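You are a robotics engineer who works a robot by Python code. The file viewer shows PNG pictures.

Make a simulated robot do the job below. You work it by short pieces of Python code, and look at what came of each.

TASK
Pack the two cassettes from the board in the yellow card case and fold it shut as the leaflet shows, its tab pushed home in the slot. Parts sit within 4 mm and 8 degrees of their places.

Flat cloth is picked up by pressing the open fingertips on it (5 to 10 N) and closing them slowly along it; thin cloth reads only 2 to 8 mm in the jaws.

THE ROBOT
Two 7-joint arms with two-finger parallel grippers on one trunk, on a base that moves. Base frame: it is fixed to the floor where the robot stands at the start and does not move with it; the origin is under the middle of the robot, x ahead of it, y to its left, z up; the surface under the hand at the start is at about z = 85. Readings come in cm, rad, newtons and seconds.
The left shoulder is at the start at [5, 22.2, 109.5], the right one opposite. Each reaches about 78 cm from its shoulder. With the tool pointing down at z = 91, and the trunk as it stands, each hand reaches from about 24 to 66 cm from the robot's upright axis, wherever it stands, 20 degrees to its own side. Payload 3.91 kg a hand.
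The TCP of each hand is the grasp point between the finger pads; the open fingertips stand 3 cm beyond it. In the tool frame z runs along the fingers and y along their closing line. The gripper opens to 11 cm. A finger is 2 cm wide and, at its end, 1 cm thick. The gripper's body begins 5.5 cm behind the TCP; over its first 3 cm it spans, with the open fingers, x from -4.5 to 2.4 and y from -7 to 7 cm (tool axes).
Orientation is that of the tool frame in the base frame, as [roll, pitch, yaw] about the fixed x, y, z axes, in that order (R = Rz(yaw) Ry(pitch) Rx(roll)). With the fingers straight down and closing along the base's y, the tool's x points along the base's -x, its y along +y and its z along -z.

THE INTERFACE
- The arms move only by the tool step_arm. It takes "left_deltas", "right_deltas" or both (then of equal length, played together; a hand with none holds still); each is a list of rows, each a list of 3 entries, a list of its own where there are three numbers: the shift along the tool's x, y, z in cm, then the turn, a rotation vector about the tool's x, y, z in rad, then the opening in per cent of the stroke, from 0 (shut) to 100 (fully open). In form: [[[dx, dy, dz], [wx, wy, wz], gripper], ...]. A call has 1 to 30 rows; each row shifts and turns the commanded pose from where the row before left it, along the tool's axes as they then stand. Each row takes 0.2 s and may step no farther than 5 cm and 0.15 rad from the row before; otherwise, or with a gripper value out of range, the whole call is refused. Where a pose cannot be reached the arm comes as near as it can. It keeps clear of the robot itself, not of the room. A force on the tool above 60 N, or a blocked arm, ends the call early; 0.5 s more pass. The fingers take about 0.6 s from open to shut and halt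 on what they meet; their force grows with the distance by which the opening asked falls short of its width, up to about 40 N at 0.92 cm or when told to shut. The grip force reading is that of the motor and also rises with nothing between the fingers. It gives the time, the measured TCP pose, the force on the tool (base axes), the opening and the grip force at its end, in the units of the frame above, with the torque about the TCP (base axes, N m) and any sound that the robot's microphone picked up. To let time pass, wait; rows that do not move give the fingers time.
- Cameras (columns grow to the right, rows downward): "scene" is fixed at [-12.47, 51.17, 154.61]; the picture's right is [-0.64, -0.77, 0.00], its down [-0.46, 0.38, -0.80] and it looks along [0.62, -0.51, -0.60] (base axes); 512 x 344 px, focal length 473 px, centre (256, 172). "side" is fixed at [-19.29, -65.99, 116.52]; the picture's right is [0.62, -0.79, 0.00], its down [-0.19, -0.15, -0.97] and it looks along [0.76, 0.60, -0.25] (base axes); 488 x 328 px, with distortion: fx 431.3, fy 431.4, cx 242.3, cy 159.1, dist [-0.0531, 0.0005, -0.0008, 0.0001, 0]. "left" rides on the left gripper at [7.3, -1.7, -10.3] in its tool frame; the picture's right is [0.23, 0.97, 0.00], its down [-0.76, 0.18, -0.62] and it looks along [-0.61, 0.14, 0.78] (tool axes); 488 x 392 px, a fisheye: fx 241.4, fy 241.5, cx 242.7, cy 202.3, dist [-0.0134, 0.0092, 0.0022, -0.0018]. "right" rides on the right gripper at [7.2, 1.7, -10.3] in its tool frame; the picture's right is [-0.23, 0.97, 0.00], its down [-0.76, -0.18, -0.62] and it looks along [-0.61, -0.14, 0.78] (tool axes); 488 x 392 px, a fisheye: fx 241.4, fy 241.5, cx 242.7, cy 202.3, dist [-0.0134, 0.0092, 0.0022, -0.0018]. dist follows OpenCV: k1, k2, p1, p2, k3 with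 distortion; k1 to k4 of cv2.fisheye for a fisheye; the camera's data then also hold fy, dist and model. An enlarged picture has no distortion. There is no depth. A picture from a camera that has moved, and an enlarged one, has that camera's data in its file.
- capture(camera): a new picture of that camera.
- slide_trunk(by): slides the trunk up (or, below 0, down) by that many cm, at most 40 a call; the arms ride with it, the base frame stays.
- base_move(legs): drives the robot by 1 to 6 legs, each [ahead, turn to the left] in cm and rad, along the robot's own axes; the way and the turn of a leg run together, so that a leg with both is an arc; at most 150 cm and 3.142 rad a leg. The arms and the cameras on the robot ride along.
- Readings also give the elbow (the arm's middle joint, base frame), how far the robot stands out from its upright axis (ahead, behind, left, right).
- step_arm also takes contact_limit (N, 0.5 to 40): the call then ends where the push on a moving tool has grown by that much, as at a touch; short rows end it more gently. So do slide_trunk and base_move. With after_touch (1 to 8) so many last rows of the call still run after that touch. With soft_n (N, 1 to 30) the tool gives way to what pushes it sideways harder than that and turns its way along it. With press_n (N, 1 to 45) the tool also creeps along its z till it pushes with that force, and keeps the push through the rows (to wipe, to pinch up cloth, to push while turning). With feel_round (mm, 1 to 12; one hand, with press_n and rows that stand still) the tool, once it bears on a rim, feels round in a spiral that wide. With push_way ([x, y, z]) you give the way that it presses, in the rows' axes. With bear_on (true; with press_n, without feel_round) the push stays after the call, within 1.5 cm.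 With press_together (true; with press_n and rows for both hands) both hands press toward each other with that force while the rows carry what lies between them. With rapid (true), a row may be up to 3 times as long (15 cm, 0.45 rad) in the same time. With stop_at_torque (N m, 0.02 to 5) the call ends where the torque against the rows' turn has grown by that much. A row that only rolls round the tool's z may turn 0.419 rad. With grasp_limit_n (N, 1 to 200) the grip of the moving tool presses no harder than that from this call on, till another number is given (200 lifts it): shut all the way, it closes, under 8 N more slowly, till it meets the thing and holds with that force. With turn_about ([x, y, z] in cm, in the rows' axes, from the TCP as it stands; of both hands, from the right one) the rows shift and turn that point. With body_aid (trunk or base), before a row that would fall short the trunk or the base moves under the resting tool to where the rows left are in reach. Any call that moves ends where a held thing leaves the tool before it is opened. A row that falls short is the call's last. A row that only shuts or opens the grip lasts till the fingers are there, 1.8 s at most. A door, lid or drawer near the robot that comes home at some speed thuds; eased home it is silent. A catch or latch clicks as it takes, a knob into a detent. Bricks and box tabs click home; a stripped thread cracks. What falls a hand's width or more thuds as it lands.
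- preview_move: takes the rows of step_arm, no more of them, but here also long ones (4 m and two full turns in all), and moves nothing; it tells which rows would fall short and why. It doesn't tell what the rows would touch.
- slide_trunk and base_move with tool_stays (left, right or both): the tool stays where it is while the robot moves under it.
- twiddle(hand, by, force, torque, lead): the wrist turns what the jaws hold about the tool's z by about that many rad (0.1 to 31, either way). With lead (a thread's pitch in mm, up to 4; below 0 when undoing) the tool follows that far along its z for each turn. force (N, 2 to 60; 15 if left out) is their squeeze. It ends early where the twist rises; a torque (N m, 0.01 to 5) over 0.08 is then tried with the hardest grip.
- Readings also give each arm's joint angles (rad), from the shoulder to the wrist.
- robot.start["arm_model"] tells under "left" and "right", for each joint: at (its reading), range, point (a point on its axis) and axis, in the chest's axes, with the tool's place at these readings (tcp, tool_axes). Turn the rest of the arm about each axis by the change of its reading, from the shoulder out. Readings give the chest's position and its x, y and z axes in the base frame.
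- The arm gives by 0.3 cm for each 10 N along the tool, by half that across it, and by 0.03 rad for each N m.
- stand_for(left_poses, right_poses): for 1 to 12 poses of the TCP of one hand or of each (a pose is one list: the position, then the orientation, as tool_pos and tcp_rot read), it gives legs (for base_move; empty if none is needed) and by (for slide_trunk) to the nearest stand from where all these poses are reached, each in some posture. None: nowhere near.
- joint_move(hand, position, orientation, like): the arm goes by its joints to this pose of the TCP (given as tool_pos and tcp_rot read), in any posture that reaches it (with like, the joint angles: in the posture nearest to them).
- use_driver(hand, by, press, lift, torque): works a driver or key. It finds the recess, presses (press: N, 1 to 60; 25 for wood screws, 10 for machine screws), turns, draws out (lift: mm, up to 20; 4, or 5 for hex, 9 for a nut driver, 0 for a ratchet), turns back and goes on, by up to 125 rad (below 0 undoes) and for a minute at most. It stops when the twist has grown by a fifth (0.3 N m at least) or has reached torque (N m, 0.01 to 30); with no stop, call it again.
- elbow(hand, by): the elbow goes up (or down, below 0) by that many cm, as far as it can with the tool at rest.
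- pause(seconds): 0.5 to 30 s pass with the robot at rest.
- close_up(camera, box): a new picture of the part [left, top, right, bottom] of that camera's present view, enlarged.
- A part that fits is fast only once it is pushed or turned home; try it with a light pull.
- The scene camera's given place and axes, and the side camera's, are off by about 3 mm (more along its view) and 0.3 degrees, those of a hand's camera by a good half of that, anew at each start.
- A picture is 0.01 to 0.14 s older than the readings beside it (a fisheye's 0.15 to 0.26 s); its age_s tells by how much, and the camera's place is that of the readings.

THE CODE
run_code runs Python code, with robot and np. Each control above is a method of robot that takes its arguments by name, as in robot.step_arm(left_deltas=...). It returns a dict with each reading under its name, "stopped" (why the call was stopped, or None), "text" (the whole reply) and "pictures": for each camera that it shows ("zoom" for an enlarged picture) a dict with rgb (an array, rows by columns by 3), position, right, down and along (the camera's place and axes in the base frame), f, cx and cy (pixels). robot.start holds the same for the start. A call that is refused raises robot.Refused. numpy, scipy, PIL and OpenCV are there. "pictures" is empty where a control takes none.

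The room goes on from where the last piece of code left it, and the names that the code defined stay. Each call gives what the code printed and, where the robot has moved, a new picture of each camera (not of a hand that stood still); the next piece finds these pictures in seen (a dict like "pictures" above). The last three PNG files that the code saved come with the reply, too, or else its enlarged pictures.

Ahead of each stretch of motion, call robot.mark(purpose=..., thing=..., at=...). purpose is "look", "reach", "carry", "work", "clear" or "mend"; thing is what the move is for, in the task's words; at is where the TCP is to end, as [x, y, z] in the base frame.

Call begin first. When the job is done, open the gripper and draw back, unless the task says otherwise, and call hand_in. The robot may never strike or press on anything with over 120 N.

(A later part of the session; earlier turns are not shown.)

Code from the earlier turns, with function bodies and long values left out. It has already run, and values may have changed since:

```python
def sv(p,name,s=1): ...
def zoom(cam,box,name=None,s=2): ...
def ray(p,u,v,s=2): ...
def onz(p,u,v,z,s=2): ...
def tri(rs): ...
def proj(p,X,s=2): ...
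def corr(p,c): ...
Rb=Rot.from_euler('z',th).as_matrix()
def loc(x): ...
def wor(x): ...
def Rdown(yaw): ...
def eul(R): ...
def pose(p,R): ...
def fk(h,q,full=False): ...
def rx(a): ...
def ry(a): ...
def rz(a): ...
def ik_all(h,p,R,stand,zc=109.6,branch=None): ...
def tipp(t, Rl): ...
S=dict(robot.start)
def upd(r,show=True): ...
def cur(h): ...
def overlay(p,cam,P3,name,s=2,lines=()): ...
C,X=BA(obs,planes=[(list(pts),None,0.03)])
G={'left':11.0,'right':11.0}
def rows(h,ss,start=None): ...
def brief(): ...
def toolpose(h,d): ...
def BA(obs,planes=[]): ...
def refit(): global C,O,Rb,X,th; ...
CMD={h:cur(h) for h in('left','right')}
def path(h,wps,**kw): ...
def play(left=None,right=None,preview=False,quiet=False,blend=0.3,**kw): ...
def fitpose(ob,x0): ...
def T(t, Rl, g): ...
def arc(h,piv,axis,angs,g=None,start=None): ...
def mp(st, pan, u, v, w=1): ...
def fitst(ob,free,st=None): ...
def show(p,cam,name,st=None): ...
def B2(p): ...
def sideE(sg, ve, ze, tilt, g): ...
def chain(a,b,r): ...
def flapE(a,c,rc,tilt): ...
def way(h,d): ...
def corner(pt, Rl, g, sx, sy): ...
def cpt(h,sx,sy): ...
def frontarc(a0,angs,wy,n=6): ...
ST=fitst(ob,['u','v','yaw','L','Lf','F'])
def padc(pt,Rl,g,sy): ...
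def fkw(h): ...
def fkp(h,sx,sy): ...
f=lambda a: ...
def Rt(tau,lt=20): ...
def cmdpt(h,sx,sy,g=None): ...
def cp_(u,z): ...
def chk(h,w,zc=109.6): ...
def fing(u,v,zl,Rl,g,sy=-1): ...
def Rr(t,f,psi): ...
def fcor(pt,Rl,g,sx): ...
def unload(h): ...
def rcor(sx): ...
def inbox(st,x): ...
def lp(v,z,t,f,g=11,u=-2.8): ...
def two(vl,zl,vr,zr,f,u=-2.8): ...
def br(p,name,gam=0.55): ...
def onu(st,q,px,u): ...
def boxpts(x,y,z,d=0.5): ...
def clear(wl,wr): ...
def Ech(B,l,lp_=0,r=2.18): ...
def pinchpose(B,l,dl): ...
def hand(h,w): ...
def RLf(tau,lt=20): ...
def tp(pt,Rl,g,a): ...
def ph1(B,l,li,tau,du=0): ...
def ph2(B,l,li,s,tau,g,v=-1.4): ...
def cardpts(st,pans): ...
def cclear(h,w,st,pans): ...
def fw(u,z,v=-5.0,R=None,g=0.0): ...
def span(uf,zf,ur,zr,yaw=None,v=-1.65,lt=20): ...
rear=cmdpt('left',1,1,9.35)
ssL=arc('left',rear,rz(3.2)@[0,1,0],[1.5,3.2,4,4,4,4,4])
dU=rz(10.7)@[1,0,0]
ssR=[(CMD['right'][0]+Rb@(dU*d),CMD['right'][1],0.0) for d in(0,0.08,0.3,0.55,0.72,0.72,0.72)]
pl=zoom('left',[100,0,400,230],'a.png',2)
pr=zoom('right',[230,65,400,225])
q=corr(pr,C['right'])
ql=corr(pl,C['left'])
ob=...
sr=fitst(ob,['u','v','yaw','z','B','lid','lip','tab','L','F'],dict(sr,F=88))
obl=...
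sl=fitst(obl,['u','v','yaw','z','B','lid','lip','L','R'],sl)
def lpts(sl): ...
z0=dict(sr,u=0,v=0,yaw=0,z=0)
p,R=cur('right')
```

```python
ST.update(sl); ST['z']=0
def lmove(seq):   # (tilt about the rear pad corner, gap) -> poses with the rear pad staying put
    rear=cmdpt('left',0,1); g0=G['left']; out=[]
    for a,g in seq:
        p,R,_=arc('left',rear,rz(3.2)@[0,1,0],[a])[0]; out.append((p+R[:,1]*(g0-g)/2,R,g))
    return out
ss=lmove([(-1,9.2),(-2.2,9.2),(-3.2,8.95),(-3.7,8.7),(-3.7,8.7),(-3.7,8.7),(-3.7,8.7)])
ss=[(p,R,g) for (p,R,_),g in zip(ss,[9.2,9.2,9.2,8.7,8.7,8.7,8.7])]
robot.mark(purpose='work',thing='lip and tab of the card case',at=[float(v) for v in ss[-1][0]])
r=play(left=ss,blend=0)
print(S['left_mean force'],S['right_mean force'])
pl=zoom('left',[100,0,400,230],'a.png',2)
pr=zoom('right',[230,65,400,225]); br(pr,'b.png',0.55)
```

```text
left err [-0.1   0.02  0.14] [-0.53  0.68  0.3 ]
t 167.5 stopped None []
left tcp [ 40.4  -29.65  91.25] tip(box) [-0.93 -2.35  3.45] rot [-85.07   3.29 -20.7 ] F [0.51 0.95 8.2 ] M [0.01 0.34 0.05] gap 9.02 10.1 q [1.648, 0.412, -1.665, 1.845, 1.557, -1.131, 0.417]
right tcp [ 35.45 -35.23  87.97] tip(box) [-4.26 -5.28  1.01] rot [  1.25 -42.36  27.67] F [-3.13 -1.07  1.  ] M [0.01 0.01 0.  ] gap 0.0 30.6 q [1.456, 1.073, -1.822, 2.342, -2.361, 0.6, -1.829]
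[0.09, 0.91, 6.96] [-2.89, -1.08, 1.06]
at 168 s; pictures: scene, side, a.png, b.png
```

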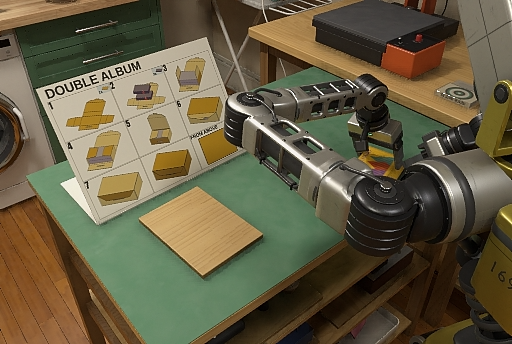

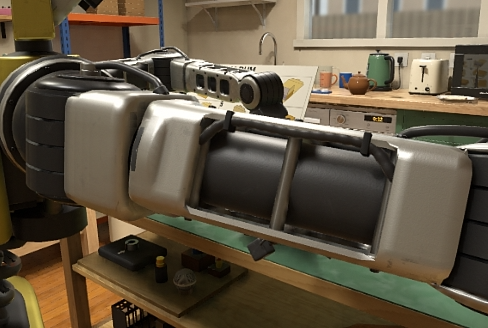

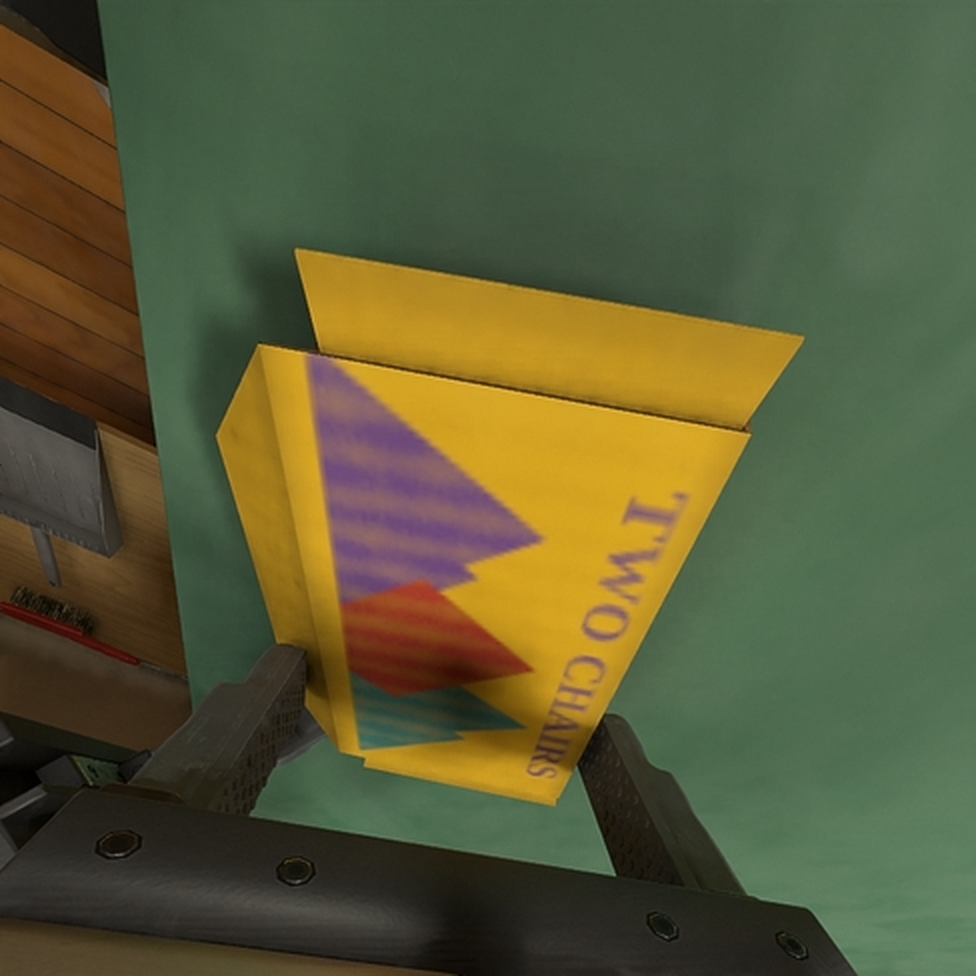

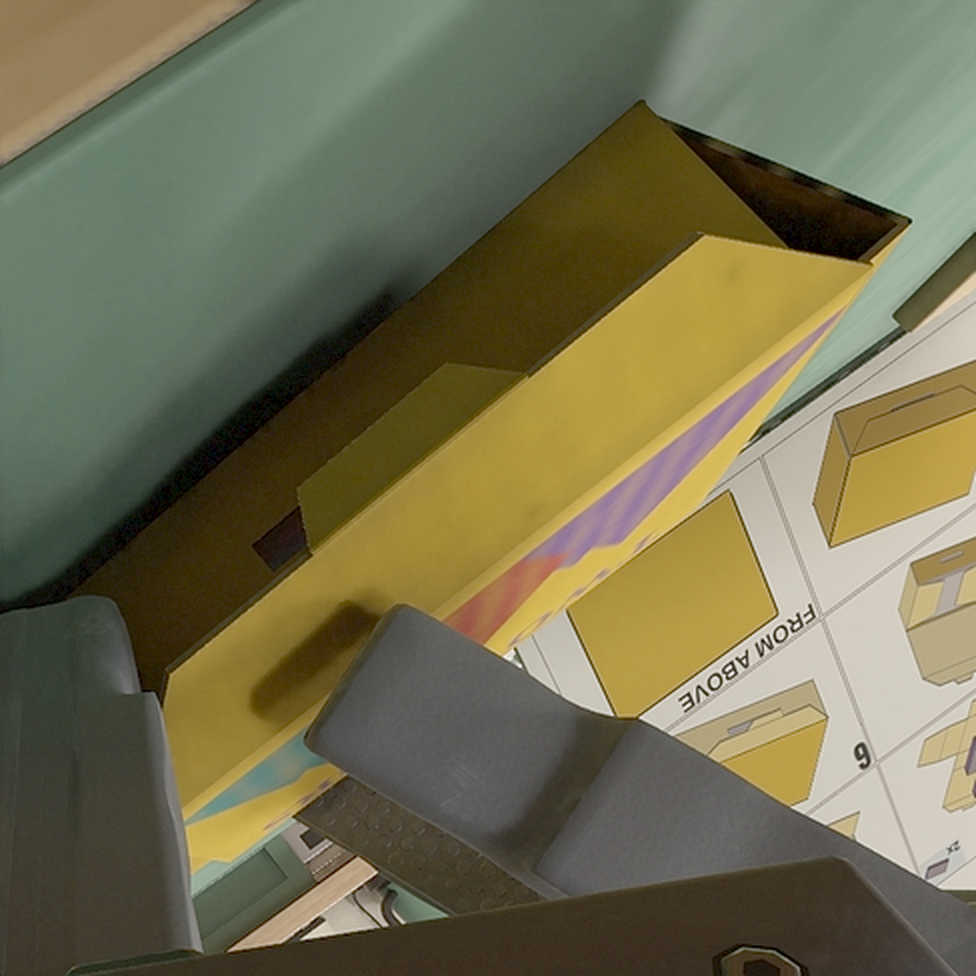

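```python
q=corr(pr,C['right'])
ob=[(q,('F',-3.9,5.69,-1),(640,99)),(q,('F',-5.24,-1.74,-1),(251,544)),(q,('F',-5.73,-1.74,-1),(271,570)),(q,('L',-3.8,9.4,0),(909,220)),
(q,('lip',16.02,5.69,-1),(873,266)),(q,('lip',18.2,3.73,-1),(704,235)),(q,('lip',18.2,-3.73,-1),(170,672)),(q,('tab',19.1,1.07,-1),(447,361)),(q,('tab',19.1,-1.07,-1),(296,488)),(q,('tab',18.2,1.5,-1),(525,373)),(q,('tab',18.2,-1.5,-1),(310,552))]
sr=fitst(ob,['u','v','yaw','z','B','lid','lip','tab','L','F'],sr)
p,R=cur('right'); X=(cardpts(sr,['lip'])-p)@R
for x in X[np.argsort(np.linalg.norm(np.maximum(np.abs(X[:,:2])-1,0),axis=1))[:8]]: print(x)
pl=zoom('left',[135,140,225,215]); br(pl,'a.png',0.7)
ps=zoom('scene',[380,140,430,185],'c.png',2)
print(S['text'])
```

```text
{'u': -0.92, 'v': 0.39, 'yaw': 10.87, 'z': 0.03, 'B': 94.22, 'lid': 87.41, 'lip': 28.55, 'tab': 81.99, 'L': 73.52, 'F': 85.07} res [-1. -0.  2.  0.  2. -2. -0. -0. -0.  2.  2. -1. -1.  4. -4.  2.  2. -2. -0. -0. -1. -2.]
[-0.75  0.96  0.81]
[-0.98  0.88  0.83]
[-0.52  1.04  0.79]
[-0.88  1.07  0.87]
[-1.11  1.    0.89]
[-0.29  1.11  0.77]
[-0.66  1.14  0.85]
[-0.05  1.19  0.75]
time: 167.5
left_tool_pos: [40.4, -29.65, 91.25]
left_tcp_rot: [-3.052, 0.355, 1.77]
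left_force: [0.4, 1.0, 8.2]
left_mean force: [0.09, 0.91, 6.96]
left_moment: [-0.03, 0.34, 0.05]
left_finger_gap: 9.02
left_finger_force: 10.1
left_joint angles: [1.648, 0.412, -1.665, 1.845, 1.557, -1.131, 0.417]
left_elbow: [45.05, 5.51, 111.29]
right_tool_pos: [35.45, -35.23, 87.97]
right_tcp_rot: [2.538, 0.652, 2.871]
right_force: [-3.0, -1.4, 1.0]
right_mean force: [-2.89, -1.08, 1.06]
right_moment: [0.01, 0.01, 0.0]
right_finger_gap: 0.0
right_finger_force: 30.6
right_joint angles: [1.456, 1.073, -1.822, 2.342, -2.361, 0.6, -1.829]
right_elbow: [5.44, -64.8, 106.97]
left joints allow a turn about the tool's z of: [3.316, -2.618]
trunk travel left (down, up): [-33.6, 14.7]
robot x, y, heading: [3.18, -13.21, -0.365]
stands out: [46.8, 29.3, 37.9, 53.6]
chest position: [2.73, -13.05, 109.26]
chest axes: [[0.9355, -0.3533, 0.0007], [0.3533, 0.9355, 0.0], [-0.0007, 0.0003, 1.0]]
at 168 s; pictures: a.png, c.png
```

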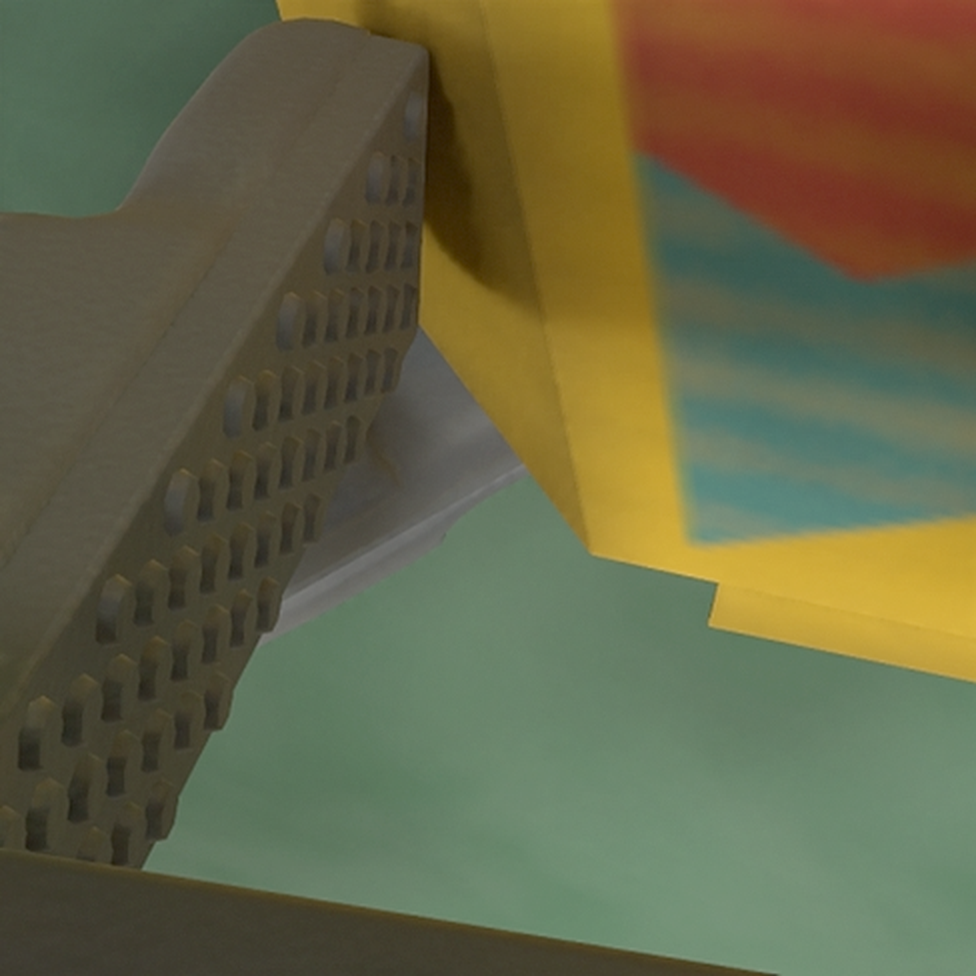

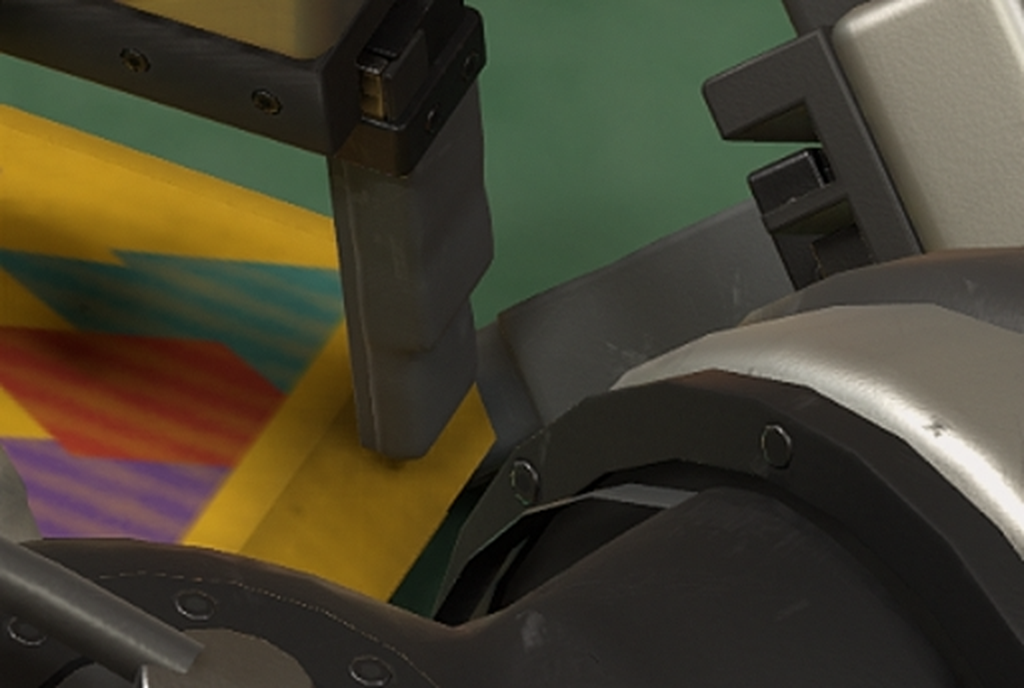

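```python
w=(CMD['right'][0]+Rb@rz(10.7)@[-0.6,-0.8,0.15],CMD['right'][1],0.0)
w1=(CMD['right'][0]+Rb@rz(10.7)@[-0.35,-0.15,0.0],CMD['right'][1],0.0)
robot.mark(purpose='clear',thing='front wall of the card case',at=[float(v) for v in w[0]])
r=play(right=[w1,w,w,w],blend=0.3)
print(S.get('left_mean force'),S['right_mean force'])
pl=zoom('left',[100,0,400,230],'a.png',2)
pr=zoom('right',[230,65,400,225]); br(pr,'b.png',0.55)
```

```text
right err [0.03 0.1  0.1 ] [-0.3   0.27 -0.11]
t 168.4 stopped None []
left tcp [ 40.44 -29.64  91.22] tip(box) [-0.88 -2.36  3.42] rot [-85.4   3.1 -21. ] F [ 0.13 -0.62  7.9 ] M [-0.04  0.3   0.13] gap 8.92 8.6 q [1.646, 0.417, -1.667, 1.85, 1.55, -1.126, 0.415]
right tcp [ 35.16 -36.16  88.19] tip(box) [-4.65 -6.18  1.22] rot [  0.89 -42.32  27.34] F [ 0.49  0.85 -0.9 ] M [ 0.    0.   -0.03] gap 0.0 30.8 q [1.475, 1.107, -1.834, 2.342, -2.321, 0.579, -1.876]
[1.05, -0.56, 7.84] [0.17, -0.05, -0.14]
at 168 s; pictures: scene, right, side, a.png, b.png
```

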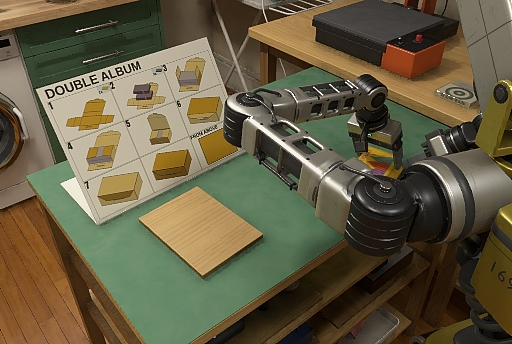

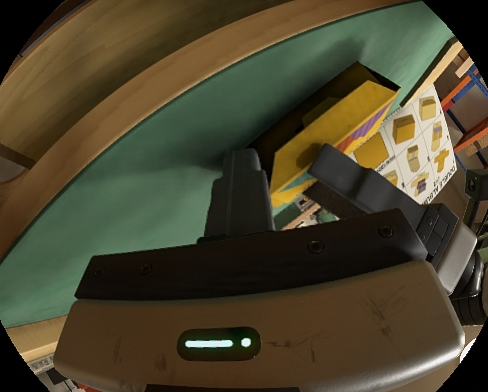

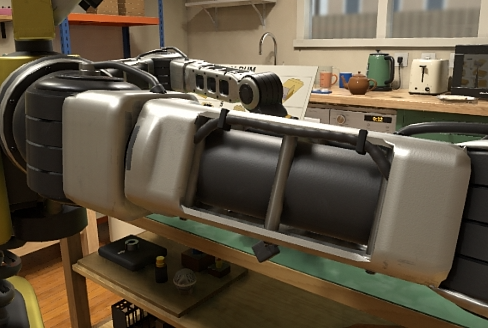

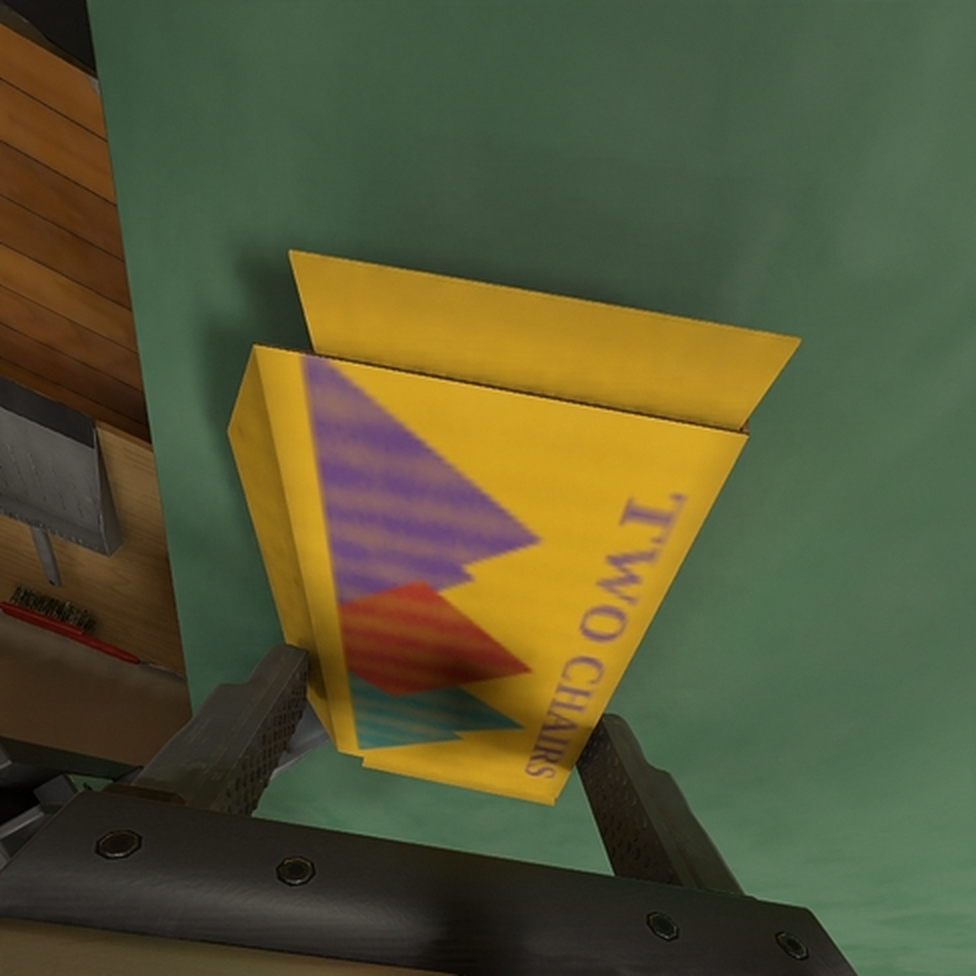

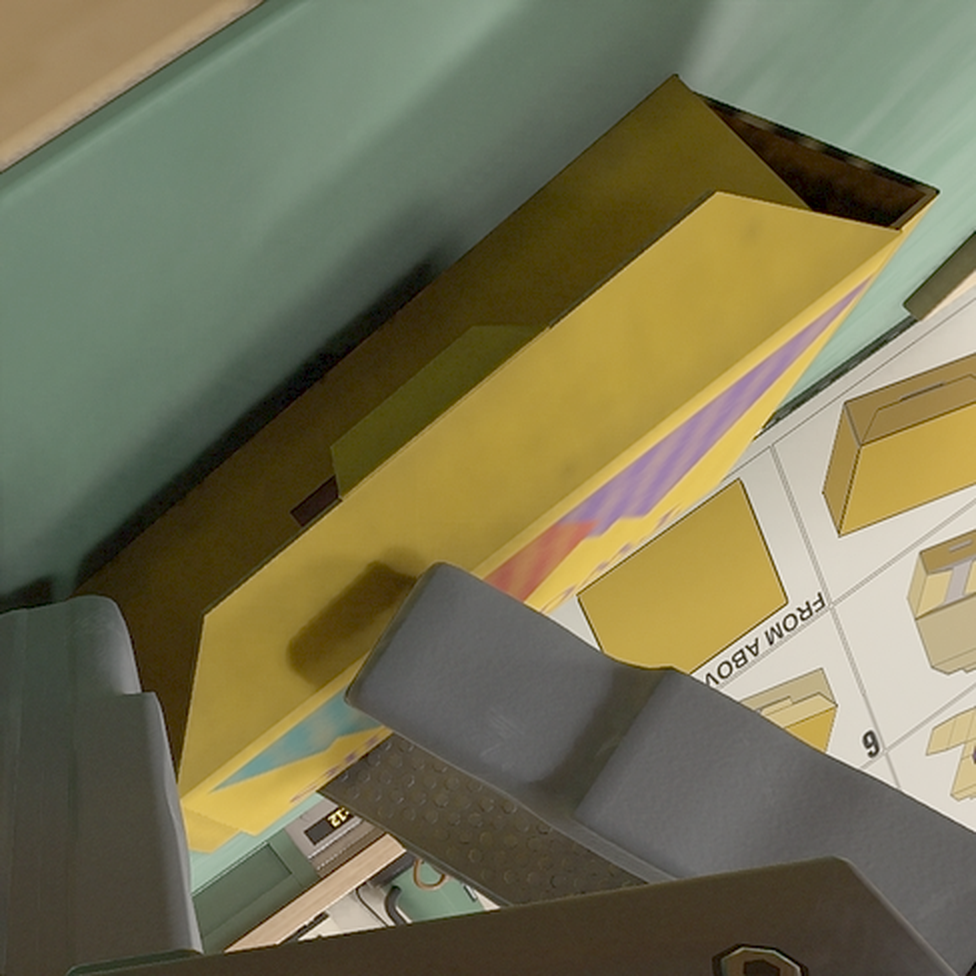

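```python
q=corr(pr,C['right']); ql=corr(pl,C['left'])
ob=[(q,('F',-3.9,5.69,-1),(676,74)),(q,('F',-5.24,-1.74,-1),(289,510)),(q,('L',-3.8,9.4,0),(937,189)),(q,('lip',16.02,-5.69,-1),(179,797)),
(q,('lip',16.02,5.69,-1),(902,231)),(q,('lip',18.2,3.73,-1),(719,192)),(q,('lip',18.2,-3.73,-1),(205,616)),(q,('tab',19.1,1.07,-1),(474,325)),(q,('tab',19.1,-1.07,-1),(329,447)),(q,('tab',18.2,1.5,-1),(547,325)),(q,('tab',18.2,-1.5,-1),(339,497))]
sr=fitst(ob,['u','v','yaw','z','B','lid','lip','tab','L','F'],sr)
for F in(80,83,86,89): 
    a,b=proj(q,wor(np.array([mp(dict(sr,F=F),'F',x,5.69,-1) for x in(-3.9,-7.69)]))); print(F,a,b,'x at y=208',676+(b[0]-a[0])*(208-74)/(b[1]-a[1]),'(seen 809)')
obl=[(ql,('L',-3.8,9.4,0),(289,250)),(ql,('L',3.8,9.4,0),(801,339)),(ql,('B',7.9,5.69,0),(748,432)),(ql,('B',7.9,-5.69,0),(555,799)),(ql,('lid',16.02,5.69,-1),(253,345)),(ql,('lip',18.2,3.73,-1),(228,431)),(ql,('lid',16.02,-5.69,-1),(339,752)),(ql,('R',-3.8,-9.4,0),(364,768))]
sl=fitst(obl,['u','v','yaw','z','B','lid','lip','L','R'],sl)
print(lpts(sl),mp(dict(sl,u=0,v=0,yaw=0,z=0),'lid',16.02,0,0))
z0=dict(sr,u=0,v=0,yaw=0,z=0)
print('hinge',mp(z0,'lid',16.02,0,0),'slot',mp(z0,'F',-5.24,0,-1),mp(z0,'F',-5.73,0,-1),mp(z0,'F',-7.69,0,-1))
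pl2=zoom('left',[140,105,200,165]); br(pl2,'a.png',0.7)
```

```text
{'u': -0.81, 'v': 0.3, 'yaw': 11.18, 'z': -0.13, 'B': 94.46, 'lid': 87.56, 'lip': 36.73, 'tab': 83.05, 'L': 73.63, 'F': 80.98} res [-2. -1.  4. -2.  1.  1. -2.  3. -1. -1.  0. -1.  1.  2. -3.  2.  3. -3. -1. -0.  1. -1.]
80 [673.55  73.33] [900.53 225.2 ] x at y=208 876.2708624792829 (seen 809)
83 [673.76  73.47] [895.25 236.32] x at y=208 858.2604069903364 (seen 809)
86 [673.96  73.63] [889.45 246.65] x at y=208 842.8891015353722 (seen 809)
89 [674.17  73.8 ] [883.18 256.21] x at y=208 829.5478584874065 (seen 809)
{'u': -0.99, 'v': 0.39, 'yaw': 10.82, 'z': 0.27, 'B': 94.65, 'lid': 87.52, 'lip': 38.76, 'L': 74.2, 'R': 75.5} res [ 1.  2. -0. -2. -1.  1.  1.  1.  1. -1. -0. -1. -1.  3. -2.  1.]
[array([ 4.09, -2.38,  2.45]), array([ 3.9 , -4.24,  3.15]), array([-4.72, -1.2 ,  3.15]), array([-4.91, -3.06,  3.86])] [-4.54  0.    3.67]
hinge [-4.53  0.    3.7 ] slot [-4.18  0.    1.31] [-4.26  0.    1.79] [-4.57  0.    3.73]
at 168 s; pictures: a.png
```

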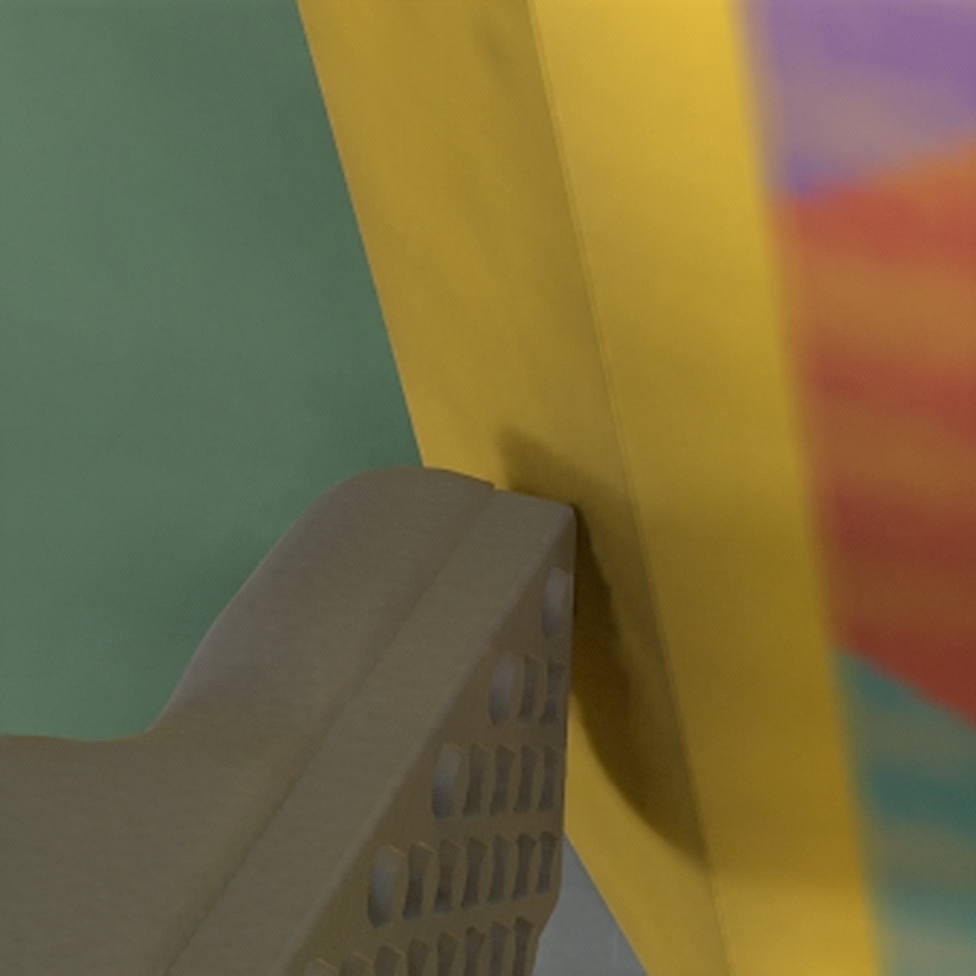

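```python
sq=[(-0.6,9.0,-0.1),(-1.5,9.0,-0.2),(-2.4,9.0,-0.3),(-2.8,9.0,-0.35),(-2.8,9.0,-0.35),(-1.8,9.0,-0.3),(-1.0,9.0,-0.25),(-1.0,9.0,-0.25),(-1.0,9.0,-0.25)]
ss=[(p+[0,0,s_[2]],R,g) for (p,R,g),s_ in zip(lmove([s_[:2] for s_ in sq]),sq)]
wr=(*cur('right'),0.0); print([clear(w,wr) for w in ss])
assert play(left=ss,preview=True)
robot.mark(purpose='work',thing='lip and tab of the card case',at=[float(v) for v in ss[-1][0]])
r=play(left=ss,blend=0)
print(S['left_mean force'],S['right_mean force'])
pl=zoom('left',[100,0,400,230],'a.png',2)
pr=zoom('right',[240,55,410,215]); br(pr,'b.png',0.5)
```

```text
[2.1, 2.0, 2.0, 1.9, 1.9, 2.0, 2.0, 2.0, 2.0]
every row is in reach
left err [-0.09  0.05 -0.14] [-0.38  0.03  0.28]
t 170.9 stopped None []
left tcp [ 40.21 -29.65  90.66] tip(box) [-1.04 -2.32  2.85] rot [-85.66   1.74 -20.53] F [ 1.33 -0.75 -0.4 ] M [0.02 0.01 0.  ] gap 8.93 3.2 q [1.644, 0.405, -1.681, 1.862, 1.51, -1.126, 0.447]
right tcp [ 35.19 -36.16  88.2 ] tip(box) [-4.62 -6.19  1.23] rot [  0.89 -42.32  27.34] F [-0.7   0.08  0.1 ] M [-0.02  0.02  0.06] gap 0.0 30.3 q [1.477, 1.107, -1.834, 2.342, -2.32, 0.579, -1.876]
[0.89, 0.02, -0.1] [-1.09, 0.1, -0.42]
at 171 s; pictures: scene, left, side, a.png, b.png
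```

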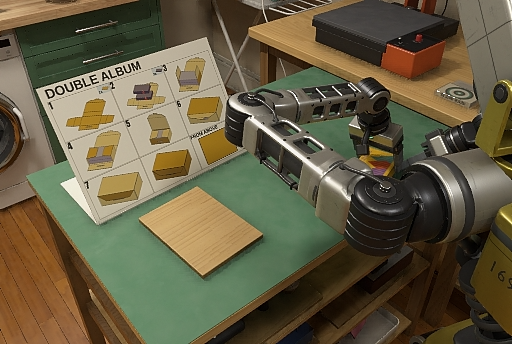

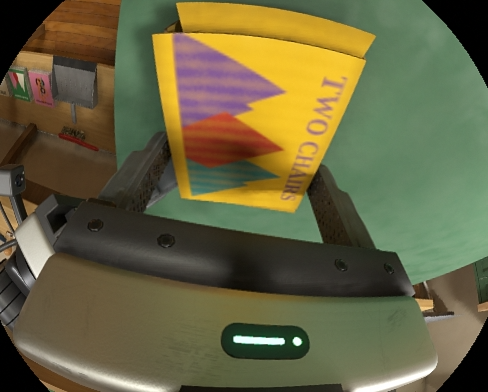

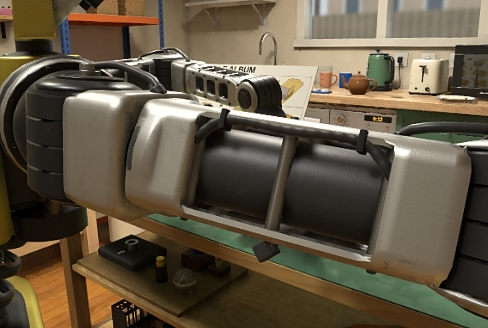

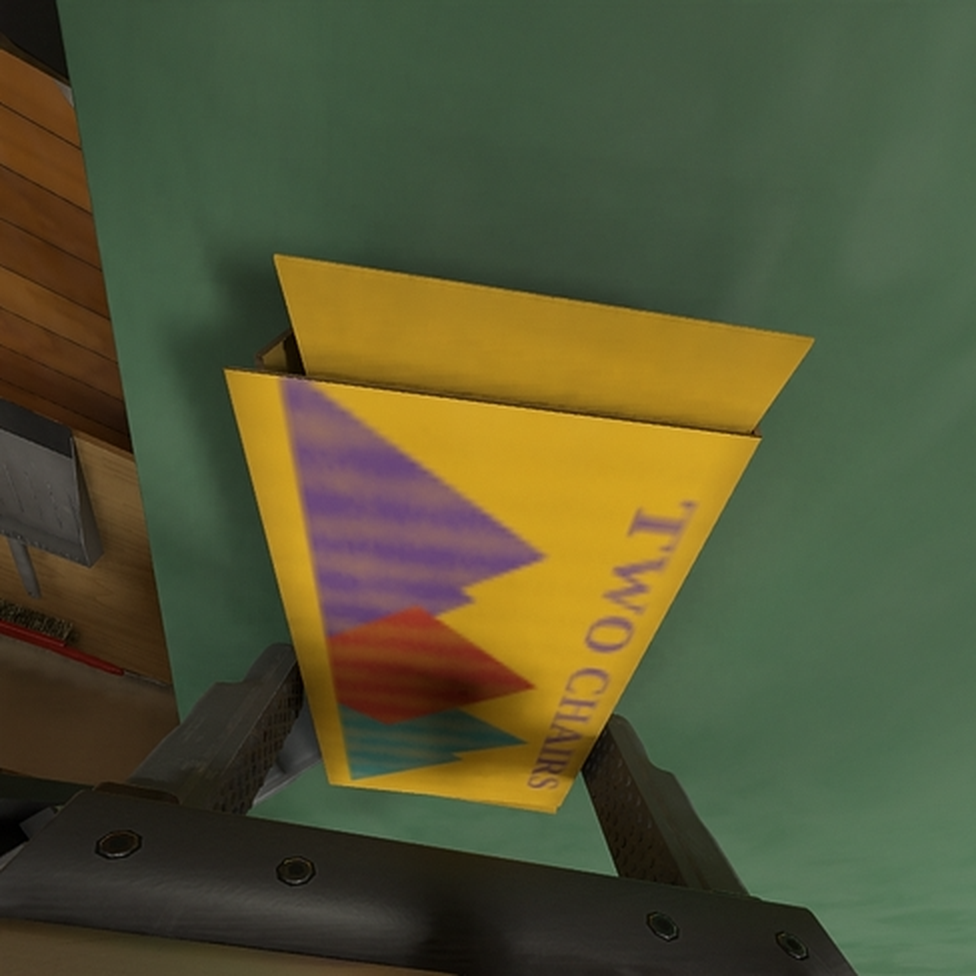

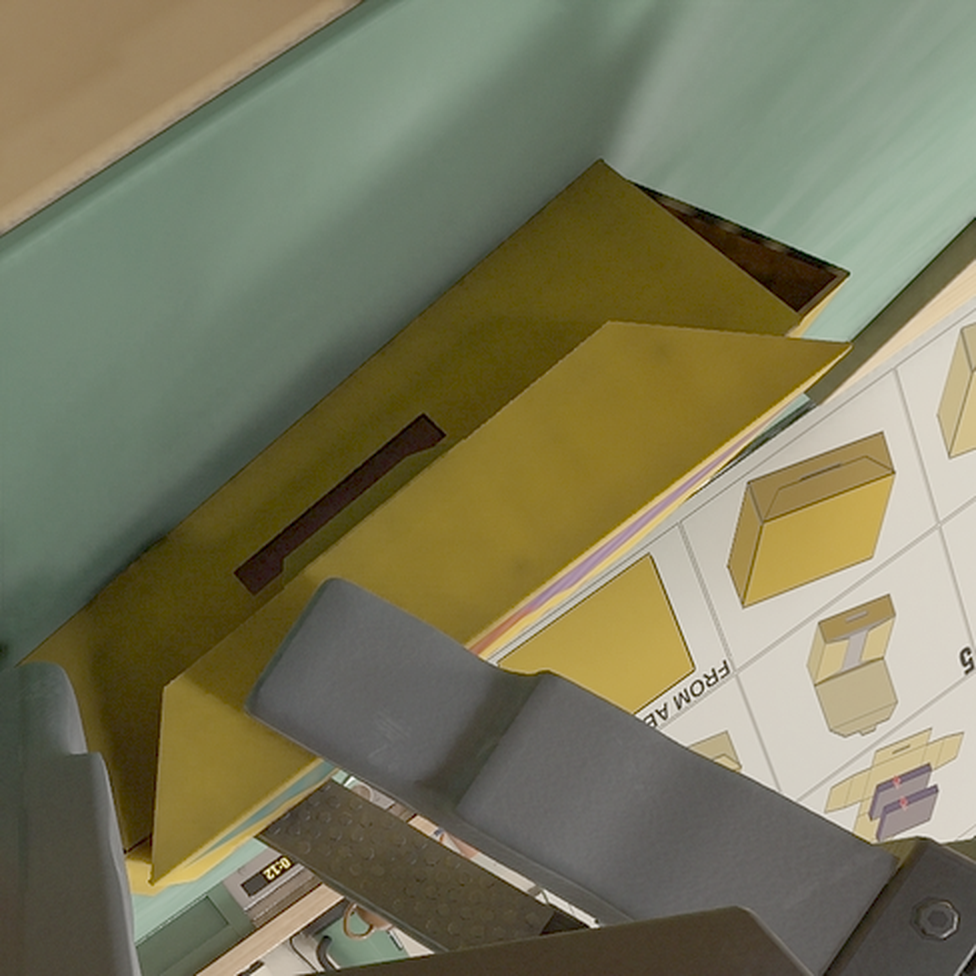

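```python
q=corr(pr,C['right']); ql=corr(pl,C['left'])
ob=[(q,('F',-3.9,5.69,-1),(600,158)),(q,('F',-7.69,5.69,-1),(800,314)),(q,('F',-5.24,1.74,-1),(423,413)),(q,('F',-5.73,1.74,-1),(446,434)),(q,('F',-5.24,-1.74,-1),(233,573)),(q,('F',-5.73,-1.74,-1),(254,596)),(q,('L',-3.8,9.4,0),(849,273)),(q,('lip',16.02,-5.69,-1),(150,881)),
(q,('lip',16.02,5.69,-1),(851,343)),(q,('lip',18.2,3.73,-1),(608,321)),(q,('lip',18.2,-3.73,-1),(165,687)),(q,('tab',19.1,1.07,-1),(409,454)),(q,('tab',19.1,-1.07,-1),(283,561))]
sr=fitst(ob,['u','v','yaw','z','B','lid','lip','tab','L','F'],dict(sr,lip=70,F=88))
obl=[(ql,('L',-3.8,9.4,0),(274,254)),(ql,('L',3.8,9.4,0),(814,339)),(ql,('B',7.9,5.69,0),(760,436)),(ql,('B',7.9,-5.69,0),(558,808)),(ql,('lid',16.02,5.69,-1),(225,369)),(ql,('lid',16.02,-5.69,-1),(330,783)),(ql,('F',-7.69,5.69,-1),(255,359))]
sl=fitst(obl,['u','v','yaw','z','B','lid','L','F'],sl)
print(lpts(sl),mp(dict(sl,u=0,v=0,yaw=0,z=0),'lid',16.02,0,0))
z0=dict(sr,u=0,v=0,yaw=0,z=0)
print('hinge',mp(z0,'lid',16.02,0,0),'slot',mp(z0,'F',-5.24,0,-1),mp(z0,'F',-5.73,0,-1),mp(z0,'F',-7.69,0,-1))
for d in(0,5,10,15,20): print(d,mp(dict(z0,lip=z0['lip']+d),'tab',19.1,0,-1),mp(dict(z0,lip=z0['lip']+d),'tab',19.1,0,1))
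pr2=zoom('right',[275,90,345,160]); br(pr2,'a.png',0.4)
```

```text
{'u': -0.99, 'v': 0.35, 'yaw': 10.84, 'z': -0.13, 'B': 93.29, 'lid': 83.76, 'lip': 78.4, 'tab': 69.69, 'L': 74.27, 'F': 84.75} res [-4. -0.  5.  3.  2.  0.  1.  1.  2. -0.  0. -2. -4. -3.  0.  1. -1. -1.  2. -0. -2.  2. -4.  4.  3. -4.]
{'u': -1.08, 'v': 0.56, 'yaw': 11.33, 'z': 0.12, 'B': 94.34, 'lid': 83.47, 'L': 74.06, 'F': 85.56} res [ 0.  2. -0. -2. -1.  2.  1.  2. -0. -1.  1.  1.  0. -2.]
[array([ 4.  , -2.52,  2.14]), array([ 3.78, -4.38,  2.84]), array([-4.83, -1.3 ,  2.63]), array([-5.05, -3.16,  3.33])] [-4.52  0.    4.29]
hinge [-4.44  0.    4.41] slot [-4.1   0.    1.32] [-4.14  0.    1.81] [-4.32  0.    3.76]
0 [-4.29  0.    1.72] [-4.2   0.    1.84]
5 [-4.06  0.    1.74] [-3.98  0.    1.87]
10 [-3.83  0.    1.79] [-3.76  0.    1.92]
15 [-3.6   0.    1.85] [-3.55  0.    1.99]
20 [-3.38  0.    1.93] [-3.34  0.    2.08]
at 171 s; pictures: a.png
```

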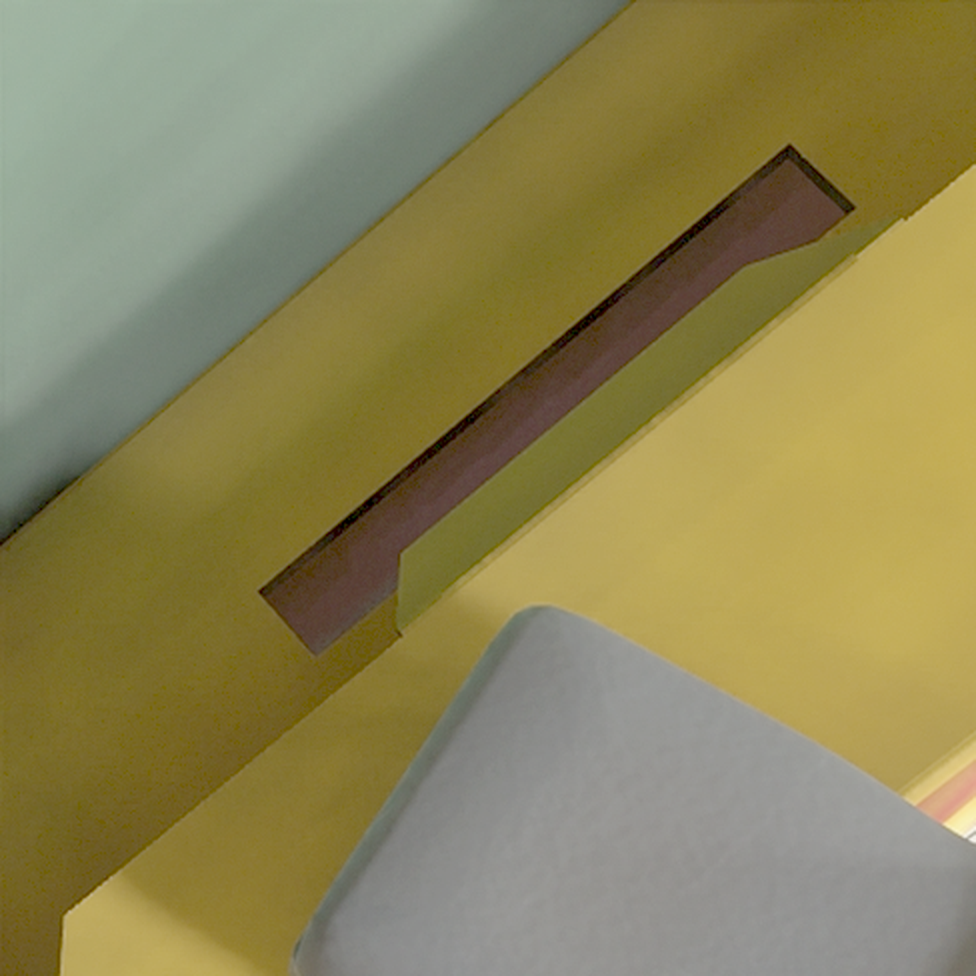

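```python
sq=[(-0.8,9.0,-0.05),(-1.7,9.0,-0.12),(-1.7,9.0,-0.12),(-1.7,8.65,-0.12),(-1.7,8.3,-0.14),(-1.7,7.95,-0.16),(-1.7,7.95,-0.16),(-1.7,7.95,-0.16),(-1.7,7.95,-0.16)]
ss=[(p+[0,0,s_[2]],R,g) for (p,R,g),s_ in zip(lmove([s_[:2] for s_ in sq]),sq)]
w=(CMD['right'][0]+Rb@rz(10.7)@[-0.6,-0.9,0.1],CMD['right'][1],0.0)
ssR=[(*CMD['right'],0.0)]*3+path('right',[w],n=3)+[w]*3
robot.mark(purpose='work',thing='tab into the slot',at=[float(v) for v in ss[-1][0]])
r=play(left=ss,right=ssR,blend=0)
print(S['left_mean force'],S['right_mean force'])
pl=zoom('left',[100,0,400,230],'a.png',2)
pr=zoom('right',[240,45,410,205]); br(pr,'b.png',0.5)
```

```text
left err [-0.09  0.07 -0.12] [-0.44 -0.16 -0.3 ]
right err [-0.1  -0.02 -0.05] [-0.21  0.19 -0.08]
t 172.8 stopped None ['heard: click']
left tcp [ 40.64 -29.56  90.38] tip(box) [-0.52 -2.28  2.57] rot [-86.85   0.18 -20.5 ] F [-0.55 -0.44  1.9 ] M [-0.17 -0.09 -0.03] gap 8.57 24.9 q [1.648, 0.401, -1.691, 1.864, 1.484, -1.131, 0.443]
right tcp [ 34.74 -37.29  88.17] tip(box) [-5.19 -7.26  1.2 ] rot [  0.89 -42.32  27.34] F [-1.09  0.12 -1.1 ] M [ 0.01 -0.02  0.02] gap 0.0 30.1 q [1.494, 1.147, -1.852, 2.34, -2.271, 0.552, -1.937]
[-1.66, -0.08, 2.64] [0.1, -0.3, 0.23]
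at 173 s; pictures: scene, right, left, side, a.png, b.png
```

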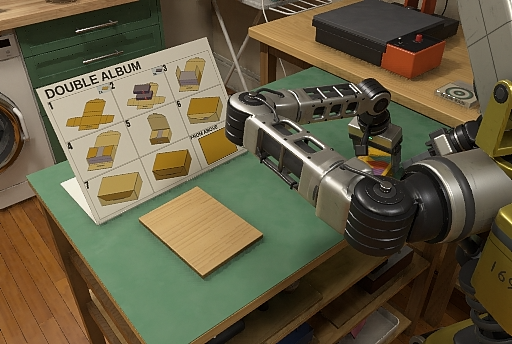

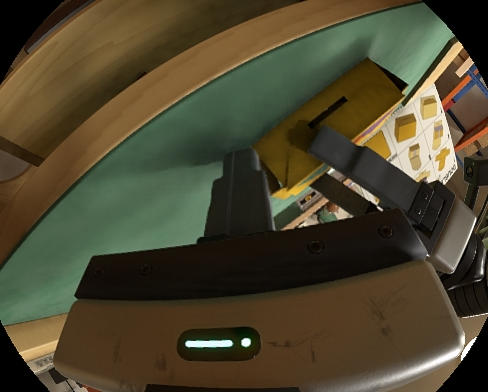

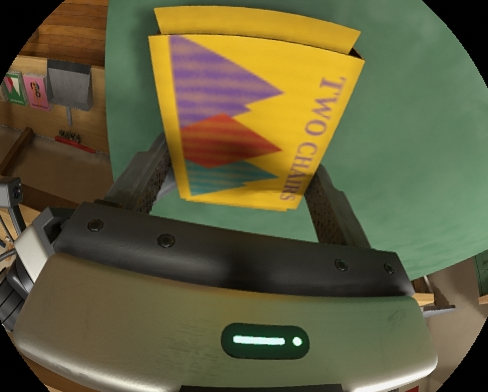

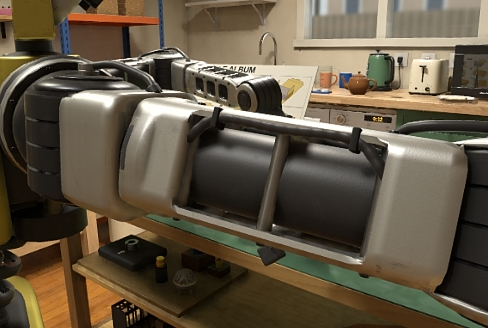

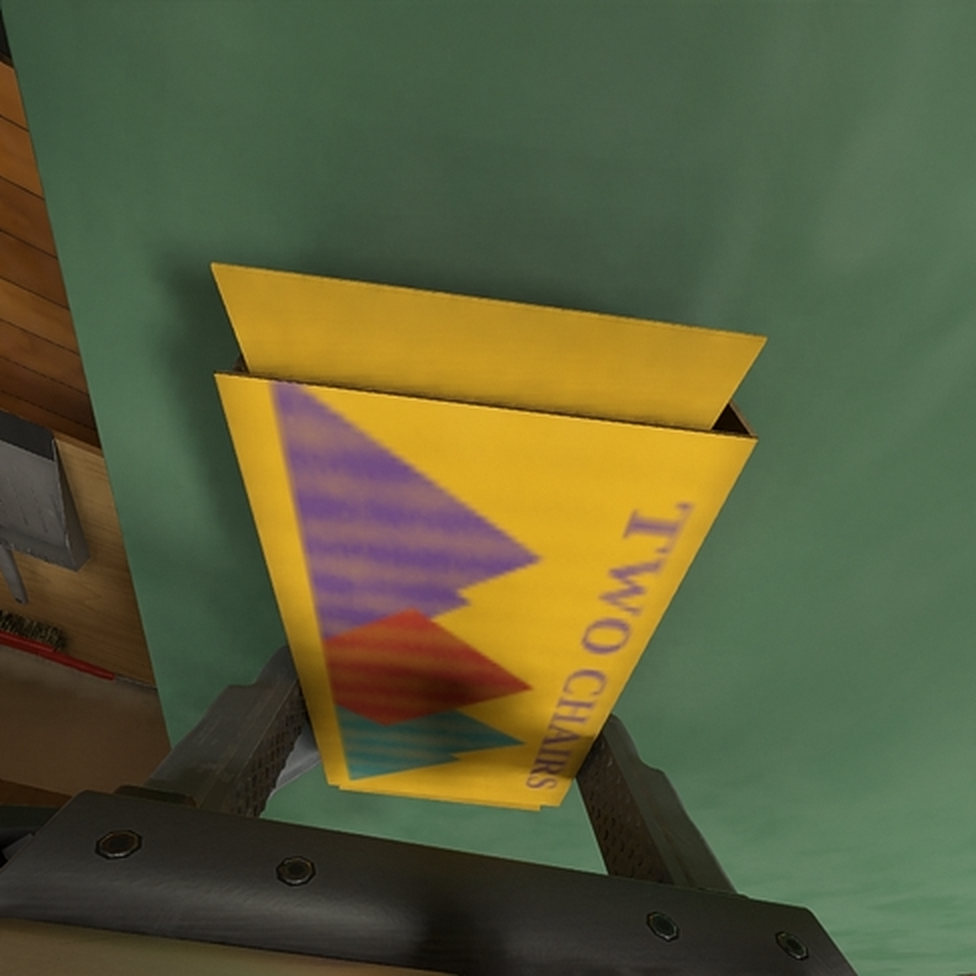

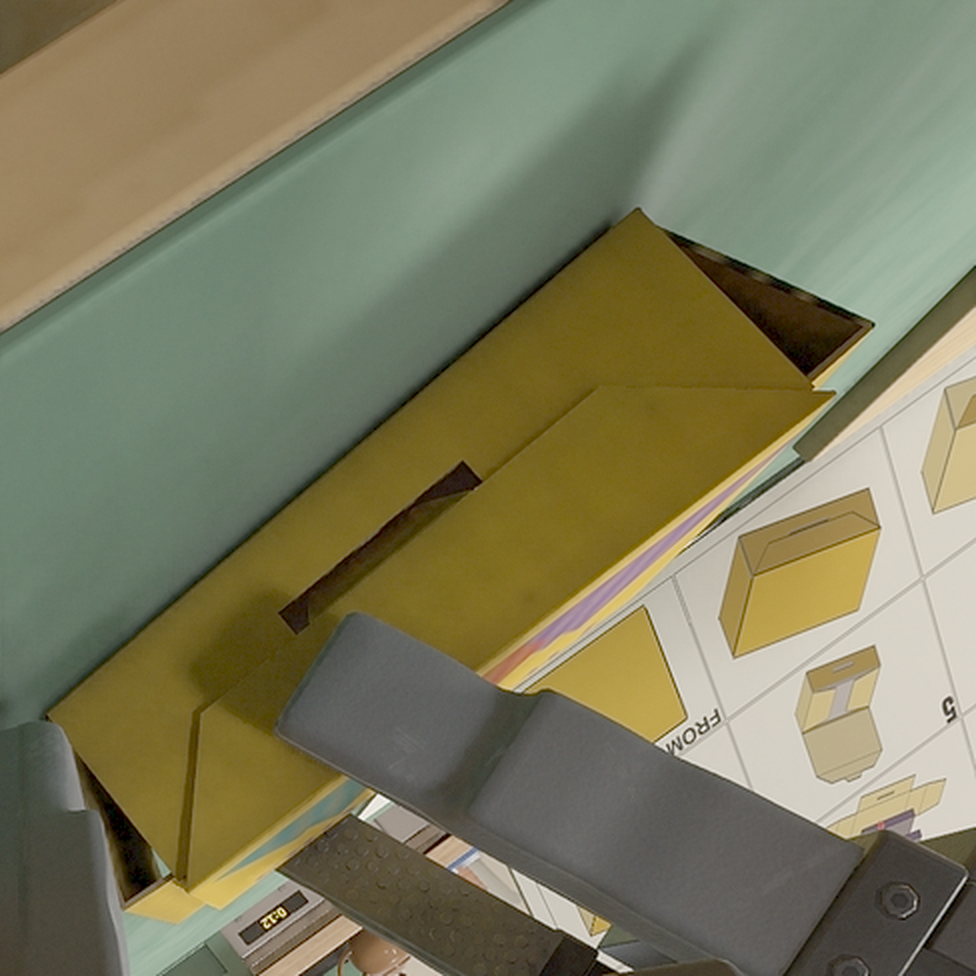

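```python
p,R=CMD['left']; Q=Rb@rz(3)@Rb.T; c=p+3*R[:,2]
ss=[(p,R,8.35),(p,R,8.7),(p,R,9.05),(c+Q@(p-c),Q@R,9.5)]; ss+=ss[-1:]*3
robot.mark(purpose='clear',thing='card case',at=[float(v) for v in ss[-1][0]])
r=play(left=ss,blend=0.3)
pl=zoom('left',[100,0,400,230],'a.png',2)
pr=zoom('right',[240,45,410,205]); br(pr,'b.png',0.5)
ps=zoom('scene',[335,125,415,185],'c.png',2)
```

```text
left err [-0.08 -0.01 -0.2 ] [-0.34 -0.05 -0.19]
t 174.6 stopped None []
left tcp [ 40.6  -29.65  90.3 ] tip(box) [-0.52 -2.36  2.49] rot [-83.89  -0.8  -20.38] F [ 0.37 -0.34 -0.3 ] M [-0.02  0.02  0.01] gap 9.45 0.1 q [1.649, 0.396, -1.696, 1.873, 1.459, -1.136, 0.518]
right tcp [ 34.76 -37.28  88.16] tip(box) [-5.16 -7.25  1.19] rot [  0.89 -42.32  27.34] F [-1.05 -0.39 -0.5 ] M [-0.04  0.02 -0.02] gap 0.0 30.2 q [1.494, 1.147, -1.852, 2.34, -2.271, 0.552, -1.937]
at 175 s; pictures: scene, left, side, a.png, b.png, c.png
```

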